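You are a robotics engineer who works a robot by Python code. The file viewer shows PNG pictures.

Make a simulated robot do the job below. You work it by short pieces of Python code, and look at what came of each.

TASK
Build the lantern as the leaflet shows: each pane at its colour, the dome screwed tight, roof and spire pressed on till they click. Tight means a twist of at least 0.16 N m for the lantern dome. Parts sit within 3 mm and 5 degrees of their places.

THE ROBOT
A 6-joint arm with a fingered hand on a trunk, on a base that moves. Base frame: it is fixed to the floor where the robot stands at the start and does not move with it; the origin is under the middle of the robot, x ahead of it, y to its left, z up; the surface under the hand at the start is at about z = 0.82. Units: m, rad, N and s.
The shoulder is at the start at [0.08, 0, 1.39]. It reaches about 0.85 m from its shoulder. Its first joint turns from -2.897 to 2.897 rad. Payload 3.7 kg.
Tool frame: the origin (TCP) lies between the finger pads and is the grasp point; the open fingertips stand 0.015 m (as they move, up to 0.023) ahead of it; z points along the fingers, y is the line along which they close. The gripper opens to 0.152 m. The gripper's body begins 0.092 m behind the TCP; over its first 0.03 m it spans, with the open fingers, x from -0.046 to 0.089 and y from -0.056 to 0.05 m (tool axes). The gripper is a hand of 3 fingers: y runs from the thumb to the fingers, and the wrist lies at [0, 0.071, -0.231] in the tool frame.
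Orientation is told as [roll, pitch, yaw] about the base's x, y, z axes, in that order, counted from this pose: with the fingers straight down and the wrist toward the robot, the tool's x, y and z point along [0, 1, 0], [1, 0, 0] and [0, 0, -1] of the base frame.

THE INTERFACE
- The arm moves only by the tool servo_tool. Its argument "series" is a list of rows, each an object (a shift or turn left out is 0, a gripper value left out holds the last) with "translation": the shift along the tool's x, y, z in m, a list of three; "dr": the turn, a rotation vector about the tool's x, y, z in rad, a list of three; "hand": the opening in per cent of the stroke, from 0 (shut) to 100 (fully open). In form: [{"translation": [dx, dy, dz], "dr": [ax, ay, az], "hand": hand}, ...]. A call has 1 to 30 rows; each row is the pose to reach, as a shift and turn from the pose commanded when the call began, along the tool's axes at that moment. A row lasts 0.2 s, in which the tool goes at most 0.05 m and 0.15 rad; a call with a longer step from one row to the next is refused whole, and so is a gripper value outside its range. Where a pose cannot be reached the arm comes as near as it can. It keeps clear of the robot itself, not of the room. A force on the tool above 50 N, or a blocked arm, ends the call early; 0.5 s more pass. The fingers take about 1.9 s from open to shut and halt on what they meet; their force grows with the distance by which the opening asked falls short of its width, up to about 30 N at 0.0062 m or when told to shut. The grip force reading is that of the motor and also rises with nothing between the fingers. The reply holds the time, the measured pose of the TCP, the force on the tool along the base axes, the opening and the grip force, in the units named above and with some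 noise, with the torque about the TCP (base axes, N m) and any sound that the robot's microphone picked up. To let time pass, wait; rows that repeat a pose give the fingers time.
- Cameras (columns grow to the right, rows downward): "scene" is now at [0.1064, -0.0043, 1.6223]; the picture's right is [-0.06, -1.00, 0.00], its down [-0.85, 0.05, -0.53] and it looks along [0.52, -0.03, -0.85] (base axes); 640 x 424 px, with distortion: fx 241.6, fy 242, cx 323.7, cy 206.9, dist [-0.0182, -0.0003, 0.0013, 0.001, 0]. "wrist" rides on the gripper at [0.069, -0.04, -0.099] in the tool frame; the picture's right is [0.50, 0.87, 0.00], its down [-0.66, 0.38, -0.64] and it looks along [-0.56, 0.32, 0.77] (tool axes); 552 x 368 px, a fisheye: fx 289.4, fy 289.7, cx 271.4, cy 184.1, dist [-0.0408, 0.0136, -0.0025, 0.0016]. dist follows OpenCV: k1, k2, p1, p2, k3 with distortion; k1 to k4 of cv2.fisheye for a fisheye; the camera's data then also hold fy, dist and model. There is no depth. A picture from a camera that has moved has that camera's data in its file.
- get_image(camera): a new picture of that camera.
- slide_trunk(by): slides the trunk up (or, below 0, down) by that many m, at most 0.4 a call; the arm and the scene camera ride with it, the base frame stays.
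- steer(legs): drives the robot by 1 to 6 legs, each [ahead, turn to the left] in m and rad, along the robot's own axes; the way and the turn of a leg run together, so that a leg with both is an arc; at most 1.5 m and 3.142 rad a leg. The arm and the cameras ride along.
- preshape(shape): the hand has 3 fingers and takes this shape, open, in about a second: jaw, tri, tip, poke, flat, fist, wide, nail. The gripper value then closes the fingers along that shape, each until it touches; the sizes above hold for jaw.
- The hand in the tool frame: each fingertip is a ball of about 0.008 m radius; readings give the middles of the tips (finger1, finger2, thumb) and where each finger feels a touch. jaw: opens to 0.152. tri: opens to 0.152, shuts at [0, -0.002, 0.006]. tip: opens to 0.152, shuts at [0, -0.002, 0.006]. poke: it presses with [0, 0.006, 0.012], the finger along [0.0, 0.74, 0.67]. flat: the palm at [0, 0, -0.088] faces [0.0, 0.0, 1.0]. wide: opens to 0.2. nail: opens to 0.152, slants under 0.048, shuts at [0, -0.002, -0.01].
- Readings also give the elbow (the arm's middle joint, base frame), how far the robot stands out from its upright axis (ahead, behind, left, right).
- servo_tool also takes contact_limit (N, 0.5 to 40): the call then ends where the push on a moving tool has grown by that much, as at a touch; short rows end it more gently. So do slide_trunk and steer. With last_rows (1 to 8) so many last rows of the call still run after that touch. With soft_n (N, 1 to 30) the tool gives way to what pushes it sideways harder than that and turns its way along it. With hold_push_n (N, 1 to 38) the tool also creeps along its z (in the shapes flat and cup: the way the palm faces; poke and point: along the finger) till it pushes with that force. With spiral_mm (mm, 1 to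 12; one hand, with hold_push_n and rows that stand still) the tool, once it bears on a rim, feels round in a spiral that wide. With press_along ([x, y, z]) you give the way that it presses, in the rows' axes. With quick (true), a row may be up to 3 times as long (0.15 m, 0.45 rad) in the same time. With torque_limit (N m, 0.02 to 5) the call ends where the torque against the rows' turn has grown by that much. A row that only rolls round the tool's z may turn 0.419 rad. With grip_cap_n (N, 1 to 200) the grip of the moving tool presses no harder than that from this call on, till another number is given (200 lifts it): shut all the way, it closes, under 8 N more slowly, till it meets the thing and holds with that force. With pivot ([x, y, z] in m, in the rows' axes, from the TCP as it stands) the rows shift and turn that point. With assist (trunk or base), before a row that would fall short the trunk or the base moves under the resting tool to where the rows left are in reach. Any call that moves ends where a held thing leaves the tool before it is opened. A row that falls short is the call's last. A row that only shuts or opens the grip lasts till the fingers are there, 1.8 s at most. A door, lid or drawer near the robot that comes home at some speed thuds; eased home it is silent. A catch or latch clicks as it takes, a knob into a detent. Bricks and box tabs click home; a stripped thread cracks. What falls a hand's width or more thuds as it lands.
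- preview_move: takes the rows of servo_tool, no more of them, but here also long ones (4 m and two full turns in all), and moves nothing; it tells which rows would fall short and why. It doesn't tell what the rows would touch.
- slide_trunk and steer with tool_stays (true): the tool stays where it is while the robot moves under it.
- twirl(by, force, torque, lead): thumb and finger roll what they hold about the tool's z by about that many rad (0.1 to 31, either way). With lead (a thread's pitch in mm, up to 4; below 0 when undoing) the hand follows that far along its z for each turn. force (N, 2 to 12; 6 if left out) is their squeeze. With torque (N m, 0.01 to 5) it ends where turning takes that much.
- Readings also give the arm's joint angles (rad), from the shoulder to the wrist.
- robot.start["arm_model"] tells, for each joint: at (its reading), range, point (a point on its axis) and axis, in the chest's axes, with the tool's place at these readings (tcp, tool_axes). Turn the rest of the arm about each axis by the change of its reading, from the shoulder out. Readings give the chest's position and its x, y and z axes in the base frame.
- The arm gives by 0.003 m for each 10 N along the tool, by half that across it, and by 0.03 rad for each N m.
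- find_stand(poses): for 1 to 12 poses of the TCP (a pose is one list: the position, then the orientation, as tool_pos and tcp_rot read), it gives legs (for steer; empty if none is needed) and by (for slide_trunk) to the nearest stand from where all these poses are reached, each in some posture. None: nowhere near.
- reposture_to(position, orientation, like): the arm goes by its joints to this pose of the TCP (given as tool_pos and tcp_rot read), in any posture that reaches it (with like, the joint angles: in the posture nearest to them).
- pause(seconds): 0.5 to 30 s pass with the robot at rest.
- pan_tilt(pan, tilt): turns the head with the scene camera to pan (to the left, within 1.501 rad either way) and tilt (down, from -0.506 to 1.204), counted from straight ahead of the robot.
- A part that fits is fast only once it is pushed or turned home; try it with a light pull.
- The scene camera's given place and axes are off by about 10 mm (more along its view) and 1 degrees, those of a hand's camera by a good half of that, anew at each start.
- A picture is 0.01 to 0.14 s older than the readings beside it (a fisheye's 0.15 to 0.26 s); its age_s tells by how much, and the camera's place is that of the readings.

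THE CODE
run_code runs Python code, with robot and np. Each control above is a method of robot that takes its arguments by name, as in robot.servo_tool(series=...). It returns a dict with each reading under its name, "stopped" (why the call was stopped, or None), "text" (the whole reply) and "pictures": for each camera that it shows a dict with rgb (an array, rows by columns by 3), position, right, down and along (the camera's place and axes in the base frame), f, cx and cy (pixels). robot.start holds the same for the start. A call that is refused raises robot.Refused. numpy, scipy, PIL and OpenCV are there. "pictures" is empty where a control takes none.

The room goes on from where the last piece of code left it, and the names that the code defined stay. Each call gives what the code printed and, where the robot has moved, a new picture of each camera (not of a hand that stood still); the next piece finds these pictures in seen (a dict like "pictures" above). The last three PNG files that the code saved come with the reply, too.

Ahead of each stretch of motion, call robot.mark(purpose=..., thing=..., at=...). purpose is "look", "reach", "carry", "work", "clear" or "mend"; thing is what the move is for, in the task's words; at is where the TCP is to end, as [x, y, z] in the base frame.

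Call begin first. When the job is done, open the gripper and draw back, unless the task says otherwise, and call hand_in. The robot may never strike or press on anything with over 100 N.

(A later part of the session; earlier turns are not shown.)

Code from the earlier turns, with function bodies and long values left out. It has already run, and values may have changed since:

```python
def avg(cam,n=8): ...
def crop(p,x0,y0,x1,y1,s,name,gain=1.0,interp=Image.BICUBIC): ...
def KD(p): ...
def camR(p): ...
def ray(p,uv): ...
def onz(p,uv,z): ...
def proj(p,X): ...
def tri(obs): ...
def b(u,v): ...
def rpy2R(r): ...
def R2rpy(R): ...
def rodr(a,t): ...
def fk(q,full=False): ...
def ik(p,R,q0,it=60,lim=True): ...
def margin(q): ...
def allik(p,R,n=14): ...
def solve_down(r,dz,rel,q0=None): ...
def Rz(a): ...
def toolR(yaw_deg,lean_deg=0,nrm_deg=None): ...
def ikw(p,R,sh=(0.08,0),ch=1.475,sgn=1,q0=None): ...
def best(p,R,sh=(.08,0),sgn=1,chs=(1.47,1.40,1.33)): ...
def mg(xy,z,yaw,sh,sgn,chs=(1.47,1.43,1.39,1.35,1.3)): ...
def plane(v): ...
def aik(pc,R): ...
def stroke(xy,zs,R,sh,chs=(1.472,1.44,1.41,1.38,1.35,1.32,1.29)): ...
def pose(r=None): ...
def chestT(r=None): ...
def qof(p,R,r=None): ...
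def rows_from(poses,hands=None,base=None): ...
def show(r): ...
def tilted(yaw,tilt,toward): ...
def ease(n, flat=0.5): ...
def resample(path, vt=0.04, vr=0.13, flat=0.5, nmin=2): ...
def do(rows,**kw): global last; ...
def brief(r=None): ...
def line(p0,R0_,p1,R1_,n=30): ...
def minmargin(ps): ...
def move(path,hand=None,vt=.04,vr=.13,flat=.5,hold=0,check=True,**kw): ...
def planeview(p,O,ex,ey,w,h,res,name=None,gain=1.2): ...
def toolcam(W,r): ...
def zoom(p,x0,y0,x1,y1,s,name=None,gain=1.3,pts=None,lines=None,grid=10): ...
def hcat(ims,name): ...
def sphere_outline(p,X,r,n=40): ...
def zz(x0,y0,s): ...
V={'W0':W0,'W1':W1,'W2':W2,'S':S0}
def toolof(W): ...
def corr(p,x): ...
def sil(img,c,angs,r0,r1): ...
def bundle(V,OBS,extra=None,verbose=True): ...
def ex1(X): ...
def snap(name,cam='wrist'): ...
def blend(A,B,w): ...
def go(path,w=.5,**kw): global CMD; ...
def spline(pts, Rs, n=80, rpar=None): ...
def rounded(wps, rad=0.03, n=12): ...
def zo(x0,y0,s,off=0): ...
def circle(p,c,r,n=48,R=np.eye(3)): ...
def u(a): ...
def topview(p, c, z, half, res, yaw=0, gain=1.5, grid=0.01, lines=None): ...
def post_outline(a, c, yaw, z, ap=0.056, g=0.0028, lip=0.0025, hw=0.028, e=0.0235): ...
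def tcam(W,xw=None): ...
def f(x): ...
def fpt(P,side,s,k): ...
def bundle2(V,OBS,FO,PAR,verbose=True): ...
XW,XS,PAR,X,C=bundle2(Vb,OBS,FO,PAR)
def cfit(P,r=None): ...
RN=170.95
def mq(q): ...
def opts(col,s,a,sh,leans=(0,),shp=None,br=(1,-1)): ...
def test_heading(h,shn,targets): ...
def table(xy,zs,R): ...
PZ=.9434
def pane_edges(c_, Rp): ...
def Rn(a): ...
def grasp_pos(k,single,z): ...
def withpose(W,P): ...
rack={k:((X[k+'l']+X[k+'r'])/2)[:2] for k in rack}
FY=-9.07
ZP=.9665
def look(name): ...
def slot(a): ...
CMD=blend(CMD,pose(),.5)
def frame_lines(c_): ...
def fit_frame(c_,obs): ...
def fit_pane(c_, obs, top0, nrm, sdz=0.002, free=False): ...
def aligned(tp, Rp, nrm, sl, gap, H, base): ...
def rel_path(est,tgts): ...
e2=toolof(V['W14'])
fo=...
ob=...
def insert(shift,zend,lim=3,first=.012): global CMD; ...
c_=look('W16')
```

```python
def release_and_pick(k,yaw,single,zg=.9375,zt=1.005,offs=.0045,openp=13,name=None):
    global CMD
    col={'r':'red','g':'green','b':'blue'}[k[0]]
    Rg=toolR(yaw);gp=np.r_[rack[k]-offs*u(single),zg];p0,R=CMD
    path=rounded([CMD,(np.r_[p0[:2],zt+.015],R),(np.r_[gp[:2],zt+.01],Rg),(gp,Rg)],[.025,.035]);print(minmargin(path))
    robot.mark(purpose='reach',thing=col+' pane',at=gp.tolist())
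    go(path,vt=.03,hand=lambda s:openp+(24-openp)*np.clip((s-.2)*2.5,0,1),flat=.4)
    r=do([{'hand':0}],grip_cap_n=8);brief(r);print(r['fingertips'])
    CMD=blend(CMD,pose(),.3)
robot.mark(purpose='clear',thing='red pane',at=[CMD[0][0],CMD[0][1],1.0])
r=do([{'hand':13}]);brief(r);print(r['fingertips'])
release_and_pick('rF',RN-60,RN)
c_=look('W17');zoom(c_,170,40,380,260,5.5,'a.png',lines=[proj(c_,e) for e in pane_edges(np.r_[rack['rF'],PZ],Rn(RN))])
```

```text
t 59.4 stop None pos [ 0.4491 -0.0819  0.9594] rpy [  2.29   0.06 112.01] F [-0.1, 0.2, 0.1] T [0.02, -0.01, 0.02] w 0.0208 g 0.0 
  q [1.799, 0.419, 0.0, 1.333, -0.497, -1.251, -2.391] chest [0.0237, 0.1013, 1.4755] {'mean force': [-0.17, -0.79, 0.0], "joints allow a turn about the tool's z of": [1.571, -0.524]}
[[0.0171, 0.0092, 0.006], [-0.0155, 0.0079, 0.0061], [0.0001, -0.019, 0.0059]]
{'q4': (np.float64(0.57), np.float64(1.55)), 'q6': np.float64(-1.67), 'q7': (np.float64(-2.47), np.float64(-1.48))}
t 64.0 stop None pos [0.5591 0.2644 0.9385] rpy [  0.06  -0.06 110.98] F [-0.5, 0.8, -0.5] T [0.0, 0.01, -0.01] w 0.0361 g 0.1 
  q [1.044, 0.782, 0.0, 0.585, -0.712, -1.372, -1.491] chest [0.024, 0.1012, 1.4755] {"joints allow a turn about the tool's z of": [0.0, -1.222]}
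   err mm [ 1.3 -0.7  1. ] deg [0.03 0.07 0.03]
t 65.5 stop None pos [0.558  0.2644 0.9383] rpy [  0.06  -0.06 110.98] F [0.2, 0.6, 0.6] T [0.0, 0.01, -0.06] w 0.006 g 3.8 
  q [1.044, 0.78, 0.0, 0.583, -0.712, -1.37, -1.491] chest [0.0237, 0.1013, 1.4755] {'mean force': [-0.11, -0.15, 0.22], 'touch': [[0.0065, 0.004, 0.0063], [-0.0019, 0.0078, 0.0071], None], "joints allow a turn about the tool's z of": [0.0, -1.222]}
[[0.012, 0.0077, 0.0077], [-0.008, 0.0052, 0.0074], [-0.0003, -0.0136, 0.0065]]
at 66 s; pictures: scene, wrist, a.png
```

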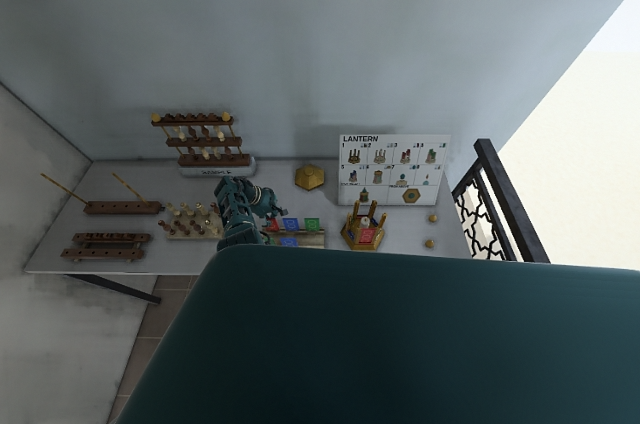

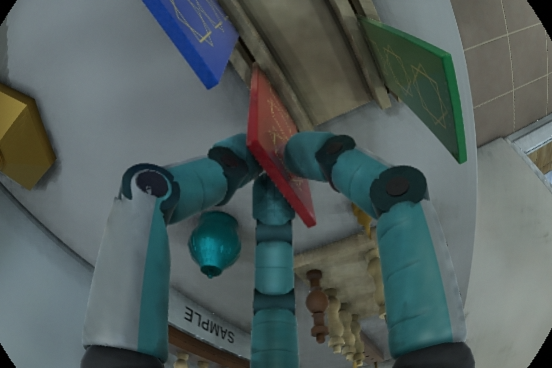

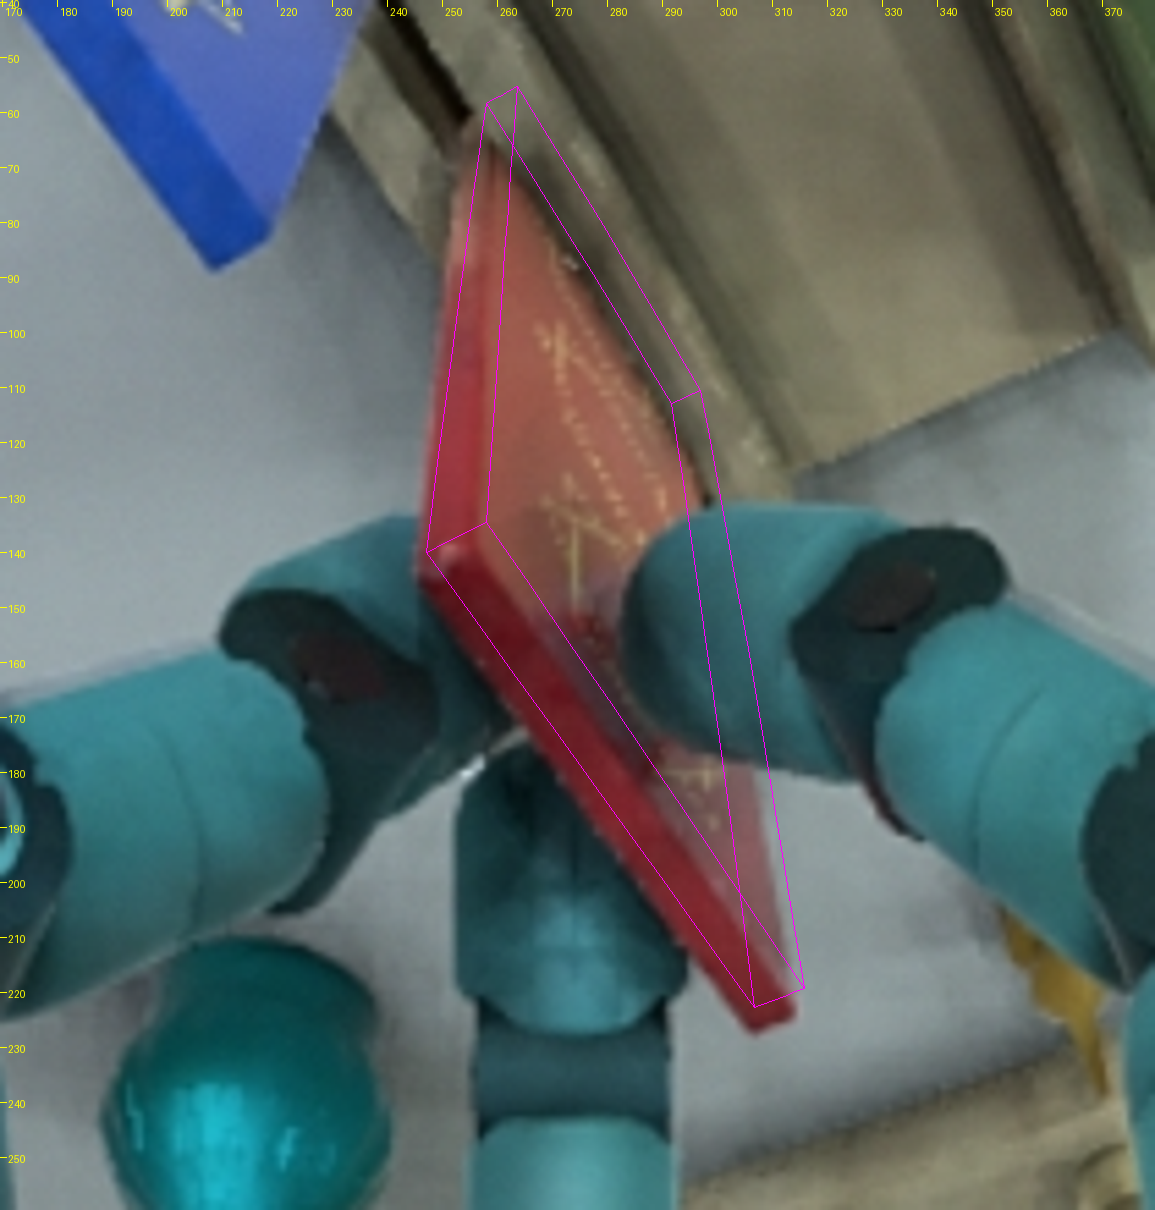

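```python
r=robot.pause(seconds=1.0);last=r;brief(r);print(r['fingertips'])
c_=look('W18');zoom(c_,170,40,380,260,5.5,'a.png',lines=[proj(c_,e) for e in pane_edges(np.r_[rack['rF'],PZ],Rn(RN))])
```

```text
t 66.7 stop None pos [0.5581 0.2642 0.9379] rpy [  0.17  -0.06 110.98] F [-1.2, 0.1, -0.3] T [0.01, -0.02, -0.01] w 0.0056 g 7.5 
  q [1.044, 0.782, 0.0, 0.578, -0.712, -1.368, -1.489] chest [0.0238, 0.1013, 1.4755] {'mean force': [0.01, -0.03, 0.05], 'touch': [[0.0059, 0.0037, 0.0054], [-0.002, 0.0044, 0.0066], [0.0029, -0.0039, 0.0047]]}
[[0.0109, 0.0064, 0.0069], [-0.0068, 0.0041, 0.0056], [0.0004, -0.008, 0.0052]]
at 67 s; pictures: scene, wrist, a.png
```

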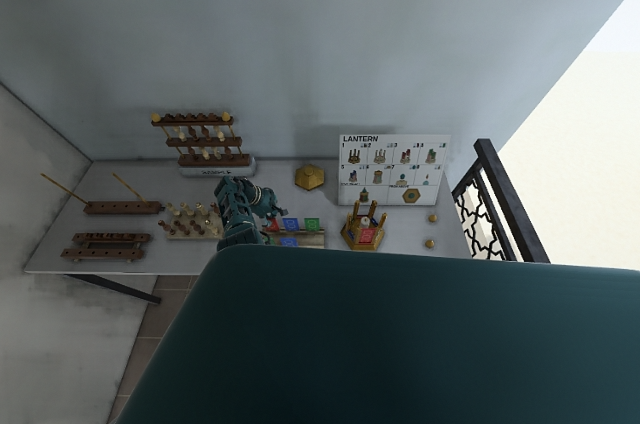

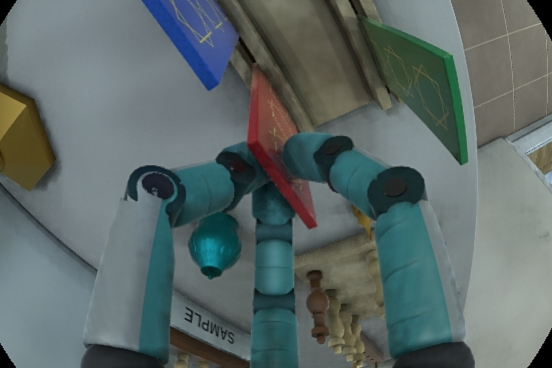

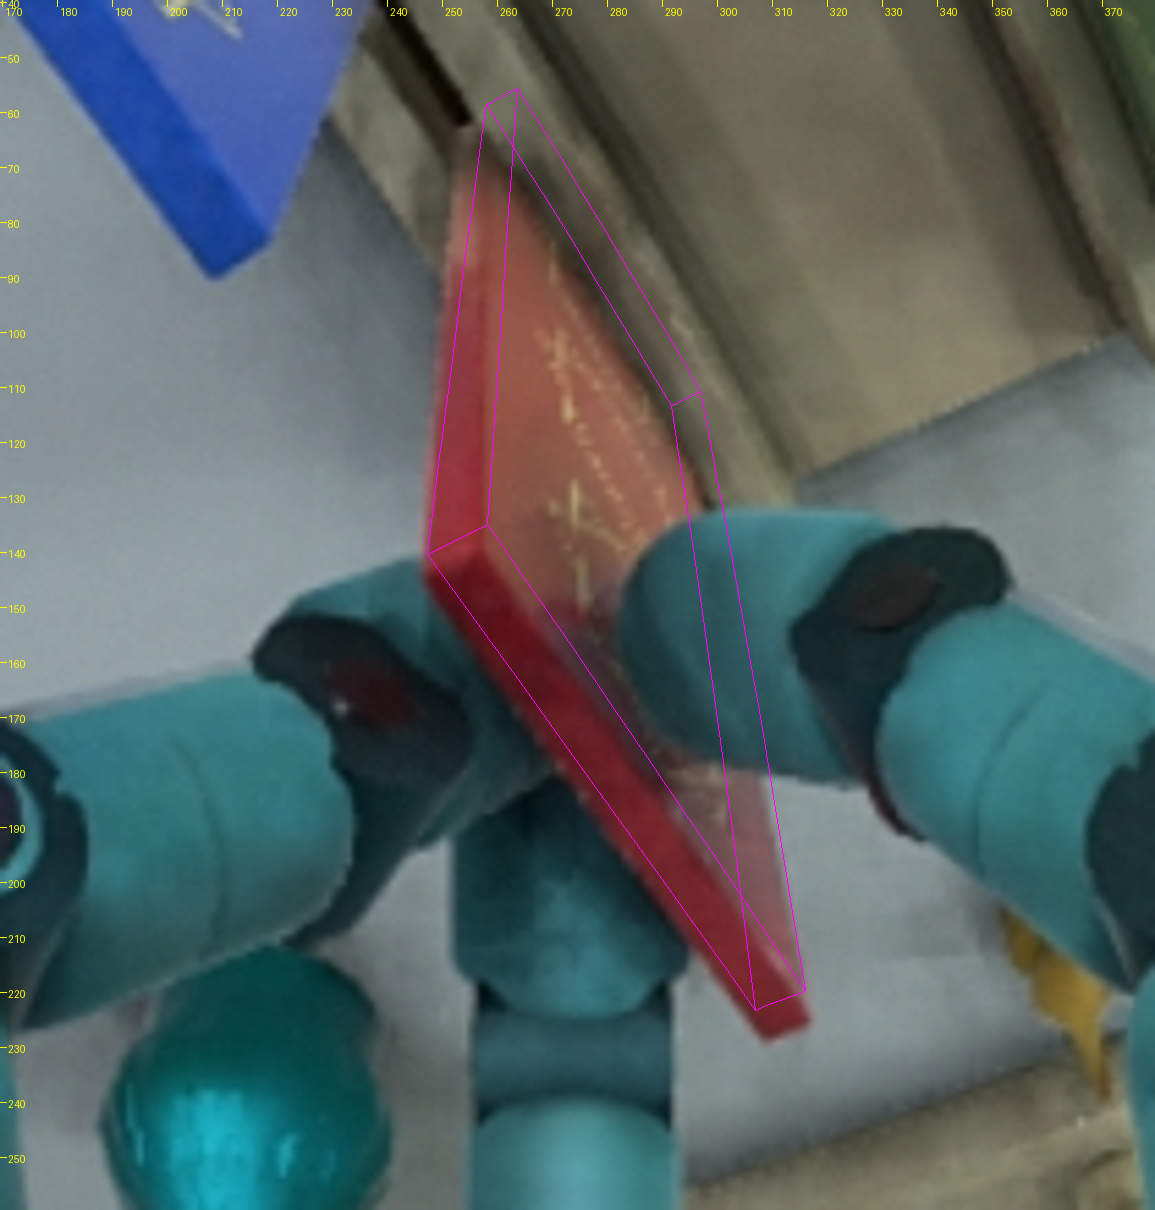

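```python
def carry(a,yaw,single,along=0.,offs=.0045,zh=1.082,zt=1.095,col='red',dfo=(0,0)):
    global CMD
    Rp_=toolR(yaw);hv=slot(a)-offs*u(single)-along*u(single+90)+dfo;p0,R=CMD
    robot.mark(purpose='carry',thing=col+' pane',at=[*hv,.96])
    path=rounded([CMD,(np.r_[p0[:2],zt],R),(np.r_[hv,zt+.003],Rp_),(np.r_[hv,zh],Rp_)],[.035,.02]);print(minmargin(path))
    go(path,vt=.03,hold=2,flat=.4);print(last['fingertips'])
def views(name,a,nrm,top_guess,s=14):
    c_=look(name)
    zoom(c_,150,0,400,260,4.5,'a.png',lines=frame_lines(c_))
    pts=[np.r_[slot(a)+sg*.027*u(nrm+90),ZP] for sg in (1,-1)]
    hcat([zoom(c_,q[0]-22,q[1]-24,q[0]+22,q[1]+24,15,gain=1.5,grid=5) for q in proj(c_,pts).round().astype(int)],'b.png')
    pts=[top_guess+np.r_[sg*.0267*u(nrm+90),0] for sg in (1,-1)]
    hcat([zoom(c_,q[0]-18,q[1]-18,q[0]+18,q[1]+18,15,gain=1.4,grid=5) for q in proj(c_,pts).round().astype(int)],'c.png')
    return c_
carry(-9,FY+120,FY+180,along=-.0015,dfo=(-.001,.0005))
c_=views('W19',-9,FY+180,np.r_[slot(-9),CMD[0][2]+.007])
```

```text
{'q4': (np.float64(0.57), np.float64(1.37)), 'q6': np.float64(-1.83), 'q7': (np.float64(-2.38), np.float64(-1.48))}
t 71.7 stop None pos [ 0.5574 -0.0998  1.0819] rpy [ -0.06  -0.06 110.98] F [-0.4, -0.6, -0.5] T [0.0, 0.04, 0.01] w 0.0054 g 8.5 
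  q [1.752, 0.826, 0.0, 1.045, -0.485, -1.367, -2.372] chest [0.0239, 0.1013, 1.4755] {'mean force': [0.5, -0.41, -0.16], 'touch': [[0.0062, 0.0039, 0.006], [-0.0017, 0.0036, 0.006], [0.0022, -0.0049, 0.0049]], "joints allow a turn about the tool's z of": [0.698, -0.524]}
   err mm [-0.9  0.2 -0.1] deg [ 0.07 -0.03  0.05]
[[0.0109, 0.0064, 0.0069], [-0.0061, 0.0037, 0.0057], [-0.0005, -0.0075, 0.004]]
at 72 s; pictures: scene, wrist, a.png, b.png, c.png
```

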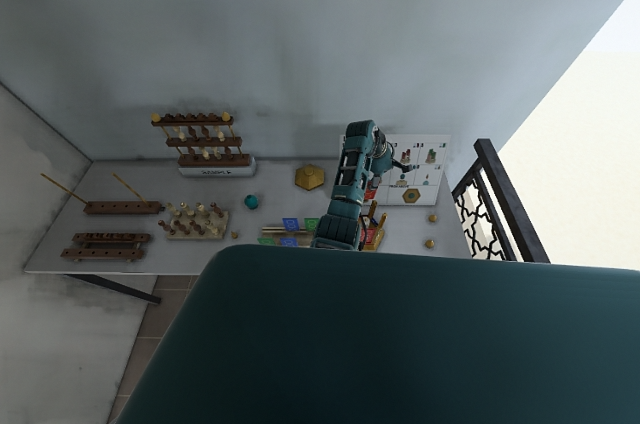

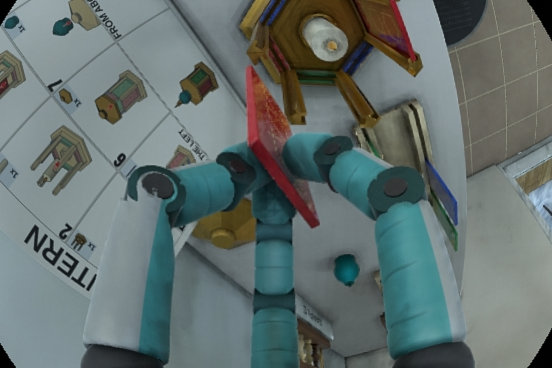

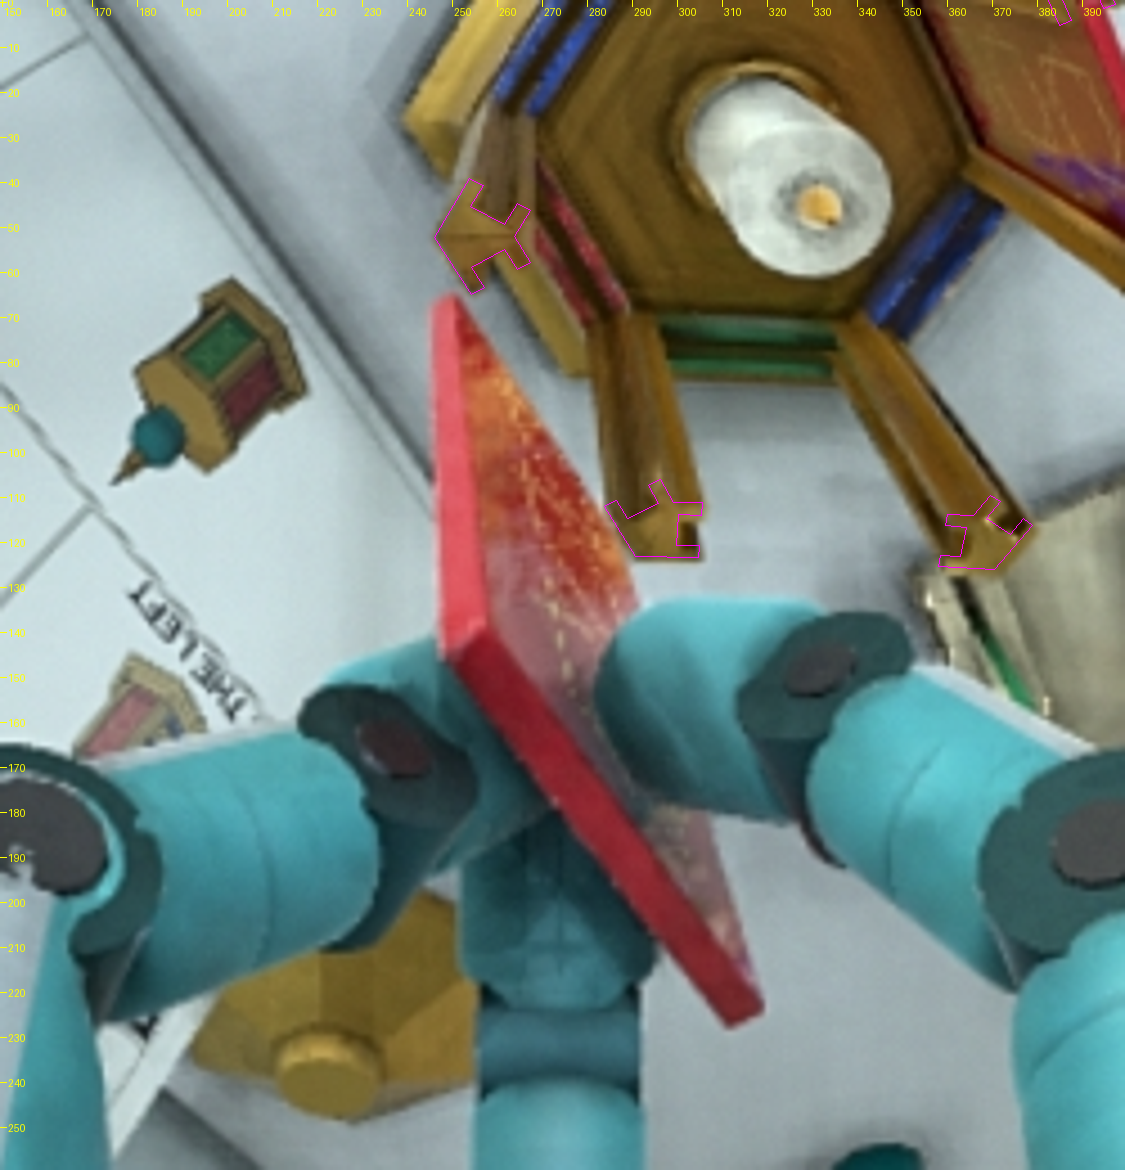

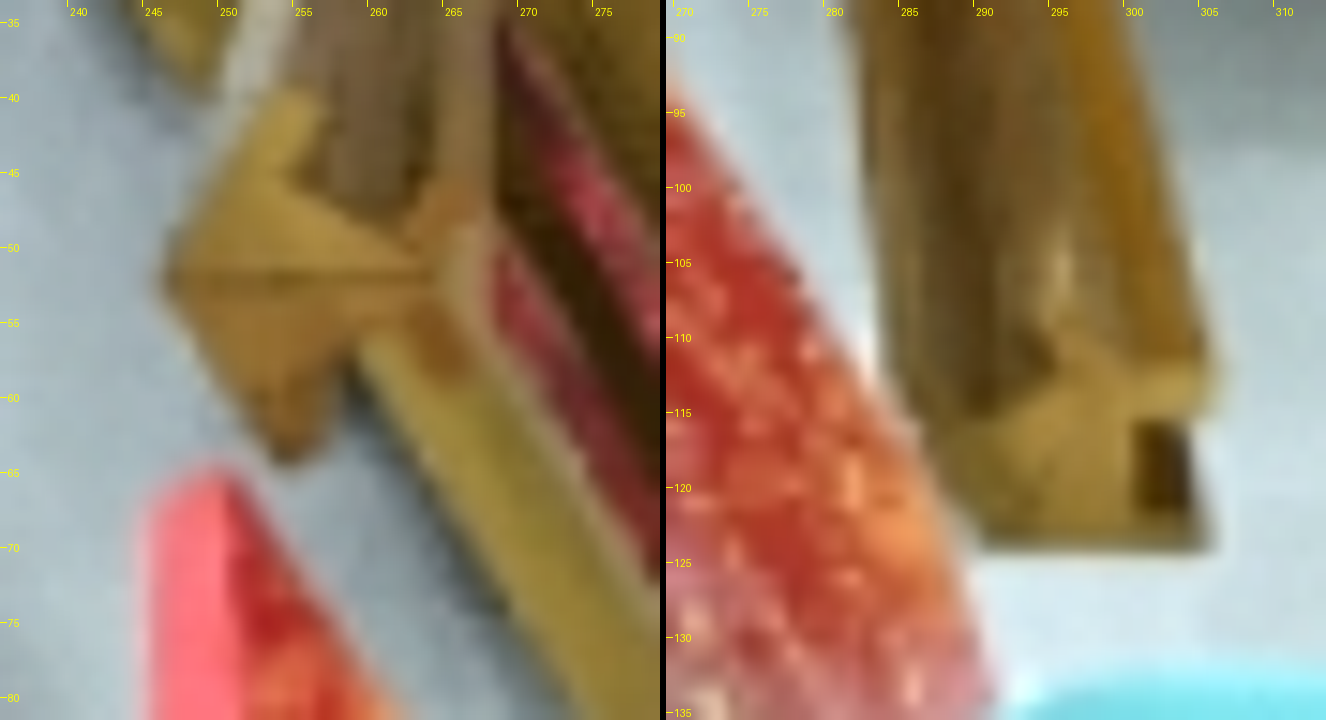

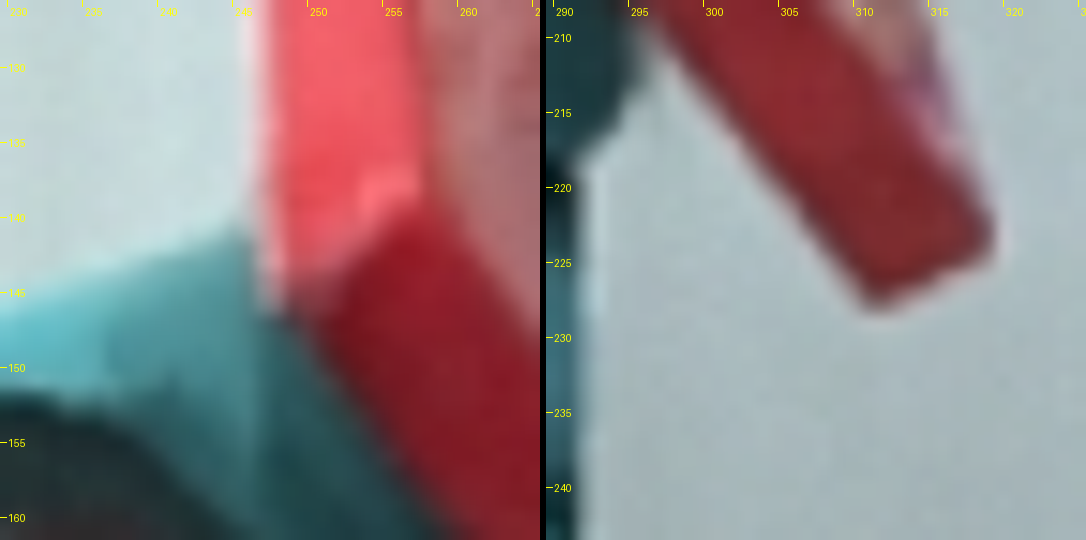

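```python
PH=.1155
def measure(name,a,nrm,fobs,ob,free=True):
    c_=C[name];est=toolof(V[name]);fo=fit_frame(c_,fobs)
    tp,Rp,bc=fit_pane(c_,ob,np.r_[slot(a),est[0][2]+.007],nrm,free=free)
    sl=np.r_[slot(a),ZP]+fo
    print('bottom-slot (normal,along,up) mm',(Rn(nrm).T@(bc-sl)*1e3).round(2),' top',(Rn(nrm).T@(tp-sl)*1e3).round(2))
    return dict(est=est,tp=tp,Rp=Rp,bc=bc,sl=sl,nrm=nrm,H=np.linalg.norm(tp-bc))
fobs=[(-9,-1,'oc',(246,52)),(-9,-1,'oo',(254,65.2)),(-9,-1,'oi',(257.5,63)),(51,-1,'oc',(290.8,124.3)),(51,-1,'oo',(306.2,124.3)),(51,-1,'ii',(306,111.5))]
ob=[(-1,1,0,(247.3,144.5)),(1,1,0,(258.8,138.5)),(-1,-1,0,(311.2,228.8)),(1,-1,0,(320,224.5)),(-1,1,1,(245,67)),(1,1,1,(251,63.7)),(1,-1,1,(288.8,121))]
M=measure('W19',-9,FY+180,fobs,ob,True)
M=measure('W19',-9,FY+180,fobs,ob,False)
```

```text
frame offset mm [-0.35  0.01  1.17] res 2.0
pane top [ 0.5509 -0.0992  1.0925] bottom [ 0.5606 -0.1015  0.9831] rot deg (about normal, along, up) [0.39 5.19 0.92] dims [0.0048 0.0537 0.1098] res 1.9 sd [0.0003 0.0005 0.0007 0.0034 0.0021 0.003  0.0001 0.0004 0.0014]
bottom-slot (normal,along,up) mm [-6.24  2.25 15.46]  top [  3.7    1.59 124.84]
frame offset mm [-0.35  0.01  1.17] res 2.0
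pane top [ 0.5515 -0.0983  1.0913] bottom [ 0.5622 -0.0997  0.9769] rot deg (about normal, along, up) [-0.1   5.38  1.06] dims [0.0048 0.0543 0.1149] res 2.5 sd [0.0003 0.0004 0.0006 0.0024 0.0018 0.003  0.0001 0.0003 0.0005]
bottom-slot (normal,along,up) mm [-7.54  0.3   9.2 ]  top [  3.24   0.6  123.59]
at 72 s; pictures: none, as the robot has not moved
```

```python
PH=.117
M=measure('W19',-9,FY+180,fobs,ob,False)
def plumb(M,gap=.003,look_after=True):
    A=aligned(M['tp'],M['Rp'],M['nrm'],M['sl'],gap,M['H'],M['est'])
    tg=rel_path(M['est'],[A])[0];print(tg[0],np.degrees(R2rpy(tg[1])),minmargin([tg,(tg[0]-[0,0,.122],tg[1])]))
    go(line(*CMD,*tg),vt=.004,vr=.04,hold=2 if look_after else 0,w=.3);print(last['fingertips'])
plumb(M)
c_=views('W20',-9,FY+180,np.r_[slot(-9),CMD[0][2]+.007])
```

```text
frame offset mm [-0.35  0.01  1.17] res 2.0
pane top [ 0.5516 -0.0981  1.0909] bottom [ 0.5626 -0.0993  0.9752] rot deg (about normal, along, up) [-0.23  5.44  1.1 ] dims [0.0049 0.0544 0.1163] res 3.0 sd [0.0003 0.0004 0.0006 0.0024 0.0018 0.003  0.0001 0.0003 0.0005]
bottom-slot (normal,along,up) mm [-7.89 -0.23  7.5 ]  top [  3.12   0.35 123.27]
[ 0.5601 -0.1     1.0774] [  4.8227  -2.4967 109.7499] None
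t 72.8 stop None pos [ 0.5591 -0.0984  1.0779] rpy [  4.87  -2.29 109.66] F [-0.1, 0.7, 2.2] T [0.06, -0.04, -0.01] w 0.0055 g 7.6 
  q [1.737, 0.934, 0.0, 0.813, -0.534, -1.347, -2.327] chest [0.0235, 0.1014, 1.4755] {'mean force': [0.31, 0.3, 1.41], 'touch': [[0.0063, 0.0037, 0.0061], [-0.0024, 0.0041, 0.0075], [0.0021, -0.0042, 0.0051]], "joints allow a turn about the tool's z of": [0.349, -0.524]}
   err mm [-1.   1.6  0.5] deg [-0.21 -0.02 -0.08]
[[0.0109, 0.0068, 0.0072], [-0.0061, 0.0037, 0.0057], [-0.0005, -0.0075, 0.004]]
at 73 s; pictures: scene, wrist, a.png, b.png, c.png
```

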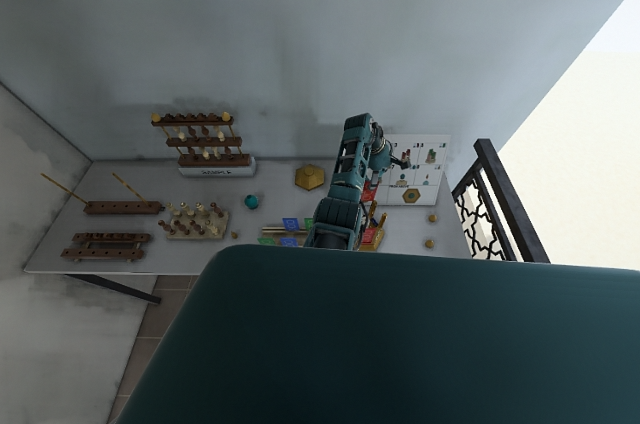

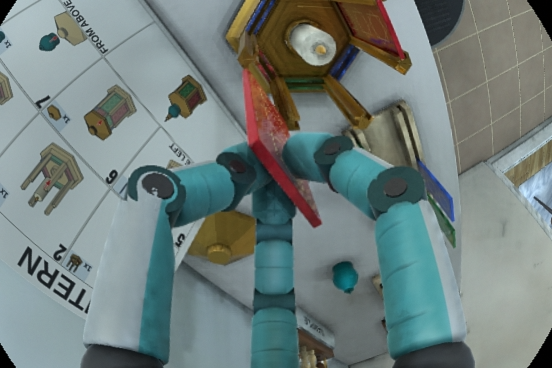

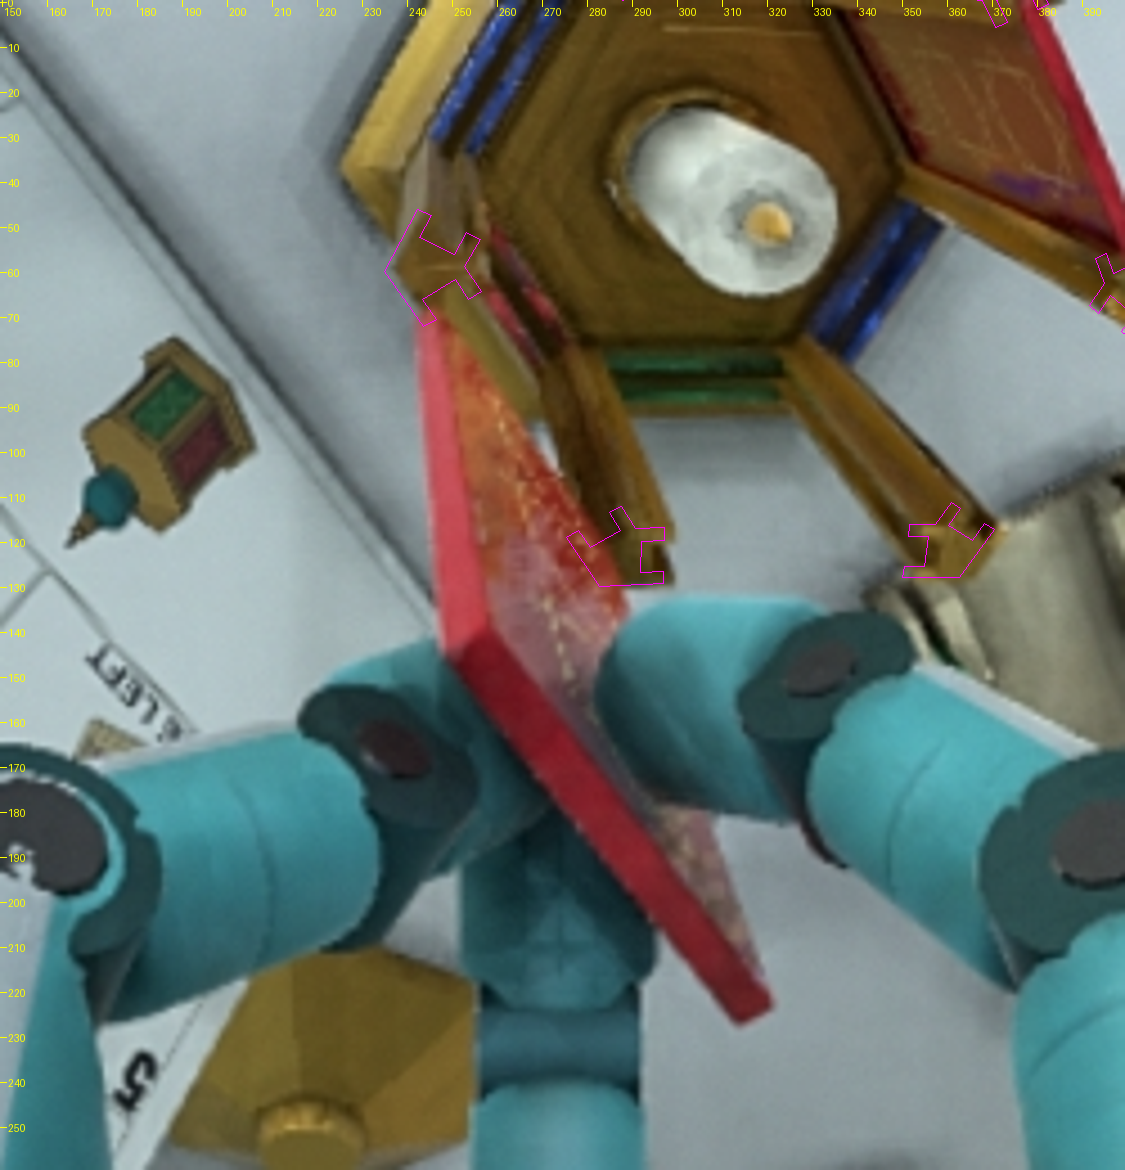

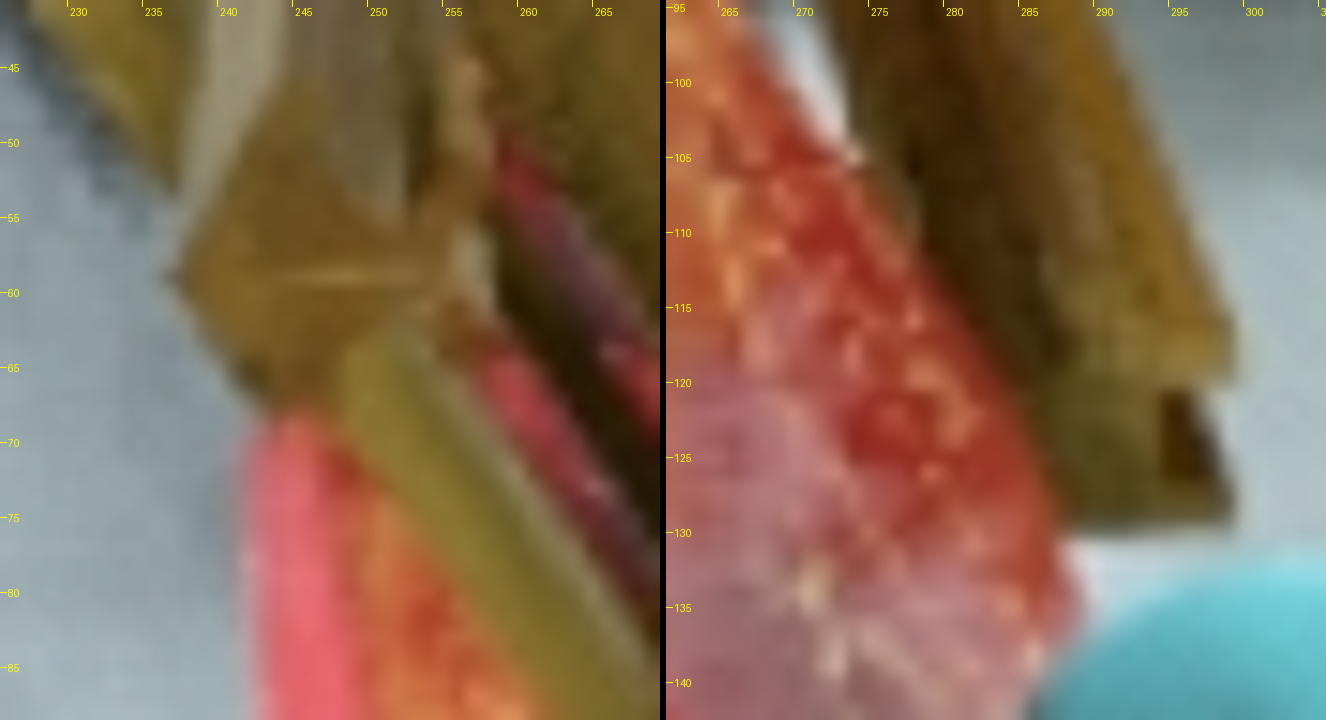

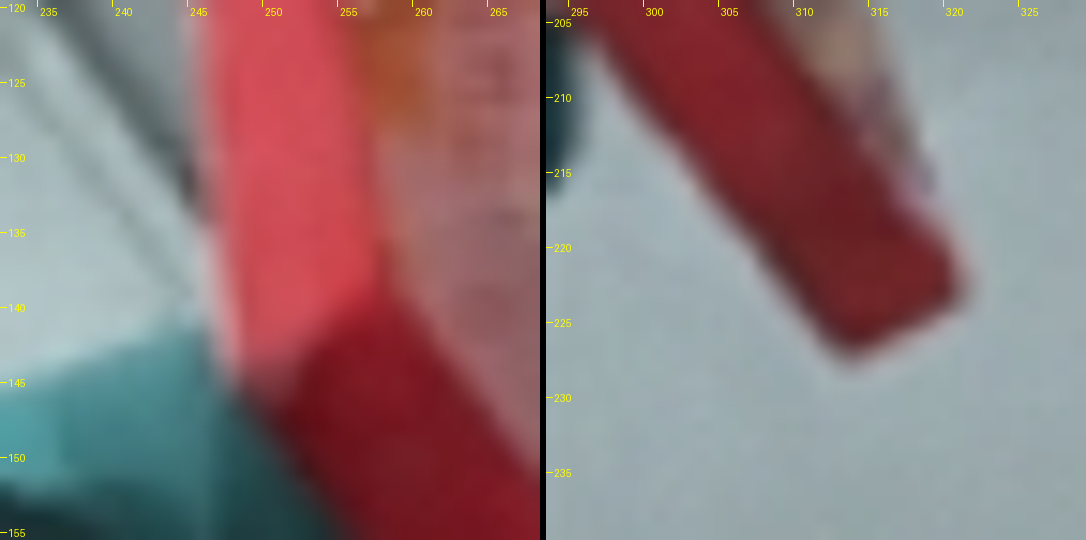

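```python
fobs=[(-9,-1,'oc',(236.7,59)),(51,-1,'oo',(299.5,129.6)),(51,-1,'ii',(299.5,116)),(51,-1,'oi',(299,126.8)),(51,-1,'io',(299.3,120.2))]
ob=[(-1,1,0,(247.3,144)),(1,1,0,(258.8,138.3)),(-1,-1,0,(313.3,228.3)),(1,-1,0,(322.2,224)),(-1,1,1,(241.7,70.7)),(1,1,1,(247.2,67.3)),(1,-1,1,(286.5,124))]
for PH in (.112,.115,.118,.12):
    M=measure('W20',-9,FY+180,fobs,ob,False)
# where the foot's corners cut the plane of the post tops
c_=C['W20']
for dz in (0,.002,.004):
    P=onz(c_,[(241.7,70.7),(247.2,67.3),(286.5,124)],M['sl'][2]+dz);print(dz,((P-M['sl'])@Rn(FY+180)*1e3).round(2).tolist())
```

```text
frame offset mm [-1.49  0.86  0.7 ] res 1.4
pane top [ 0.5537 -0.098   1.0883] bottom [ 0.557  -0.0987  0.9767] rot deg (about normal, along, up) [0.11 1.75 0.87] dims [0.0047 0.0541 0.1116] res 1.9 sd [0.0002 0.0004 0.0006 0.0024 0.0018 0.0029 0.0001 0.0003 0.0005]
bottom-slot (normal,along,up) mm [-3.56  0.74  9.51]  top [ -0.15   0.55 121.07]
frame offset mm [-1.49  0.86  0.7 ] res 1.4
pane top [ 0.5539 -0.0975  1.0876] bottom [ 0.5576 -0.0978  0.9733] rot deg (about normal, along, up) [-0.16  1.85  0.93] dims [0.0047 0.0543 0.1144] res 2.7 sd [0.0002 0.0004 0.0006 0.0024 0.0018 0.0029 0.0001 0.0003 0.0005]
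bottom-slot (normal,along,up) mm [-4.02 -0.29  6.08]  top [ -0.33   0.05 120.4 ]
frame offset mm [-1.49  0.86  0.7 ] res 1.4
pane top [ 0.5542 -0.0971  1.0869] bottom [ 0.5582 -0.0968  0.9699] rot deg (about normal, along, up) [-0.41  1.95  0.99] dims [0.0048 0.0546 0.1172] res 3.7 sd [0.0002 0.0004 0.0006 0.0024 0.0018 0.0029 0.0001 0.0003 0.0005]
bottom-slot (normal,along,up) mm [-4.48 -1.32  2.65]  top [ -0.51  -0.44 119.74]
frame offset mm [-1.49  0.86  0.7 ] res 1.4
pane top [ 0.5543 -0.0968  1.0865] bottom [ 0.5587 -0.0962  0.9676] rot deg (about normal, along, up) [-0.58  2.01  1.03] dims [0.0048 0.0548 0.119 ] res 4.3 sd [0.0002 0.0004 0.0006 0.0023 0.0018 0.0029 0.0001 0.0003 0.0005]
bottom-slot (normal,along,up) mm [-4.78 -2.01  0.37]  top [ -0.62  -0.76 119.32]
0 [[-7.77, 26.04, 0.0], [-2.91, 26.05, 0.0], [-1.89, -31.51, 0.0]]
0.002 [[-7.47, 26.46, 2.0], [-2.66, 26.47, 2.0], [-1.65, -30.55, 2.0]]
0.004 [[-7.17, 26.89, 4.0], [-2.4, 26.89, 4.0], [-1.4, -29.58, 4.0]]
at 73 s; pictures: none, as the robot has not moved
```

```python
PH=.1195
ob=[(-1,1,0,(247.3,144)),(1,1,0,(258.8,138.3)),(-1,-1,0,(313.3,228.3)),(1,-1,0,(322.2,224)),(-1,1,1,(241.7,70.7)),(1,1,1,(247.2,67.3)),(1,-1,1,(283.5,118.7))]
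M=measure('W20',-9,FY+180,fobs,ob,False)
A=aligned(M['tp'],M['Rp'],M['nrm'],M['sl'],0,M['H'],M['est']);tg=rel_path(M['est'],[A])[0]
tg=(np.r_[tg[0][:2],CMD[0][2]+.0045],tg[1]);print(tg[0],np.degrees(R2rpy(tg[1])),minmargin([tg]))
mid=(CMD[0]+[0,0,.003],CMD[1])
go(line(*CMD,*mid,5)+line(*mid,*tg)[1:],vt=.003,vr=.02,hold=2,w=.3,flat=1);print(last['fingertips'])
c_=views('W21',-9,FY+180,np.r_[slot(-9),CMD[0][2]+.007])
```

```text
frame offset mm [-1.49  0.86  0.7 ] res 1.4
pane top [ 0.5534 -0.0986  1.089 ] bottom [ 0.558  -0.0984  0.9691] rot deg (about normal, along, up) [-0.42  2.17  1.11] dims [0.0047 0.0529 0.12  ] res 2.7 sd [0.0002 0.0004 0.0006 0.0023 0.0018 0.003  0.0001 0.0003 0.0005]
bottom-slot (normal,along,up) mm [-4.47  0.33  1.91]  top [  0.06   1.25 121.79]
[ 0.5596 -0.0984  1.0821] [  6.9494  -3.0886 108.5165] {'q4': (np.float64(0.71), np.float64(0.71)), 'q6': np.float64(-1.35), 'q7': (np.float64(-2.3), np.float64(-2.3))}
t 74.1 stop None pos [ 0.5605 -0.0996  1.0807] rpy [  6.7   -2.81 108.75] F [0.6, -0.1, 0.1] T [0.0, -0.04, -0.06] w 0.0055 g 8.2 
  q [1.728, 0.976, 0.0, 0.735, -0.557, -1.354, -2.306] chest [0.0239, 0.1011, 1.4755] {'mean force': [0.28, -0.05, -1.07], 'touch': [[0.0058, 0.0032, 0.0055], [-0.0015, 0.0044, 0.0068], [0.0018, -0.0039, 0.0046]], "joints allow a turn about the tool's z of": [0.175, -0.524]}
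   err mm [ 0.9 -1.2 -1.4] deg [-0.19 -0.32  0.22]
[[0.011, 0.0059, 0.0063], [-0.0061, 0.0037, 0.0057], [-0.0005, -0.0075, 0.004]]
at 74 s; pictures: scene, wrist, a.png, b.png, c.png
```

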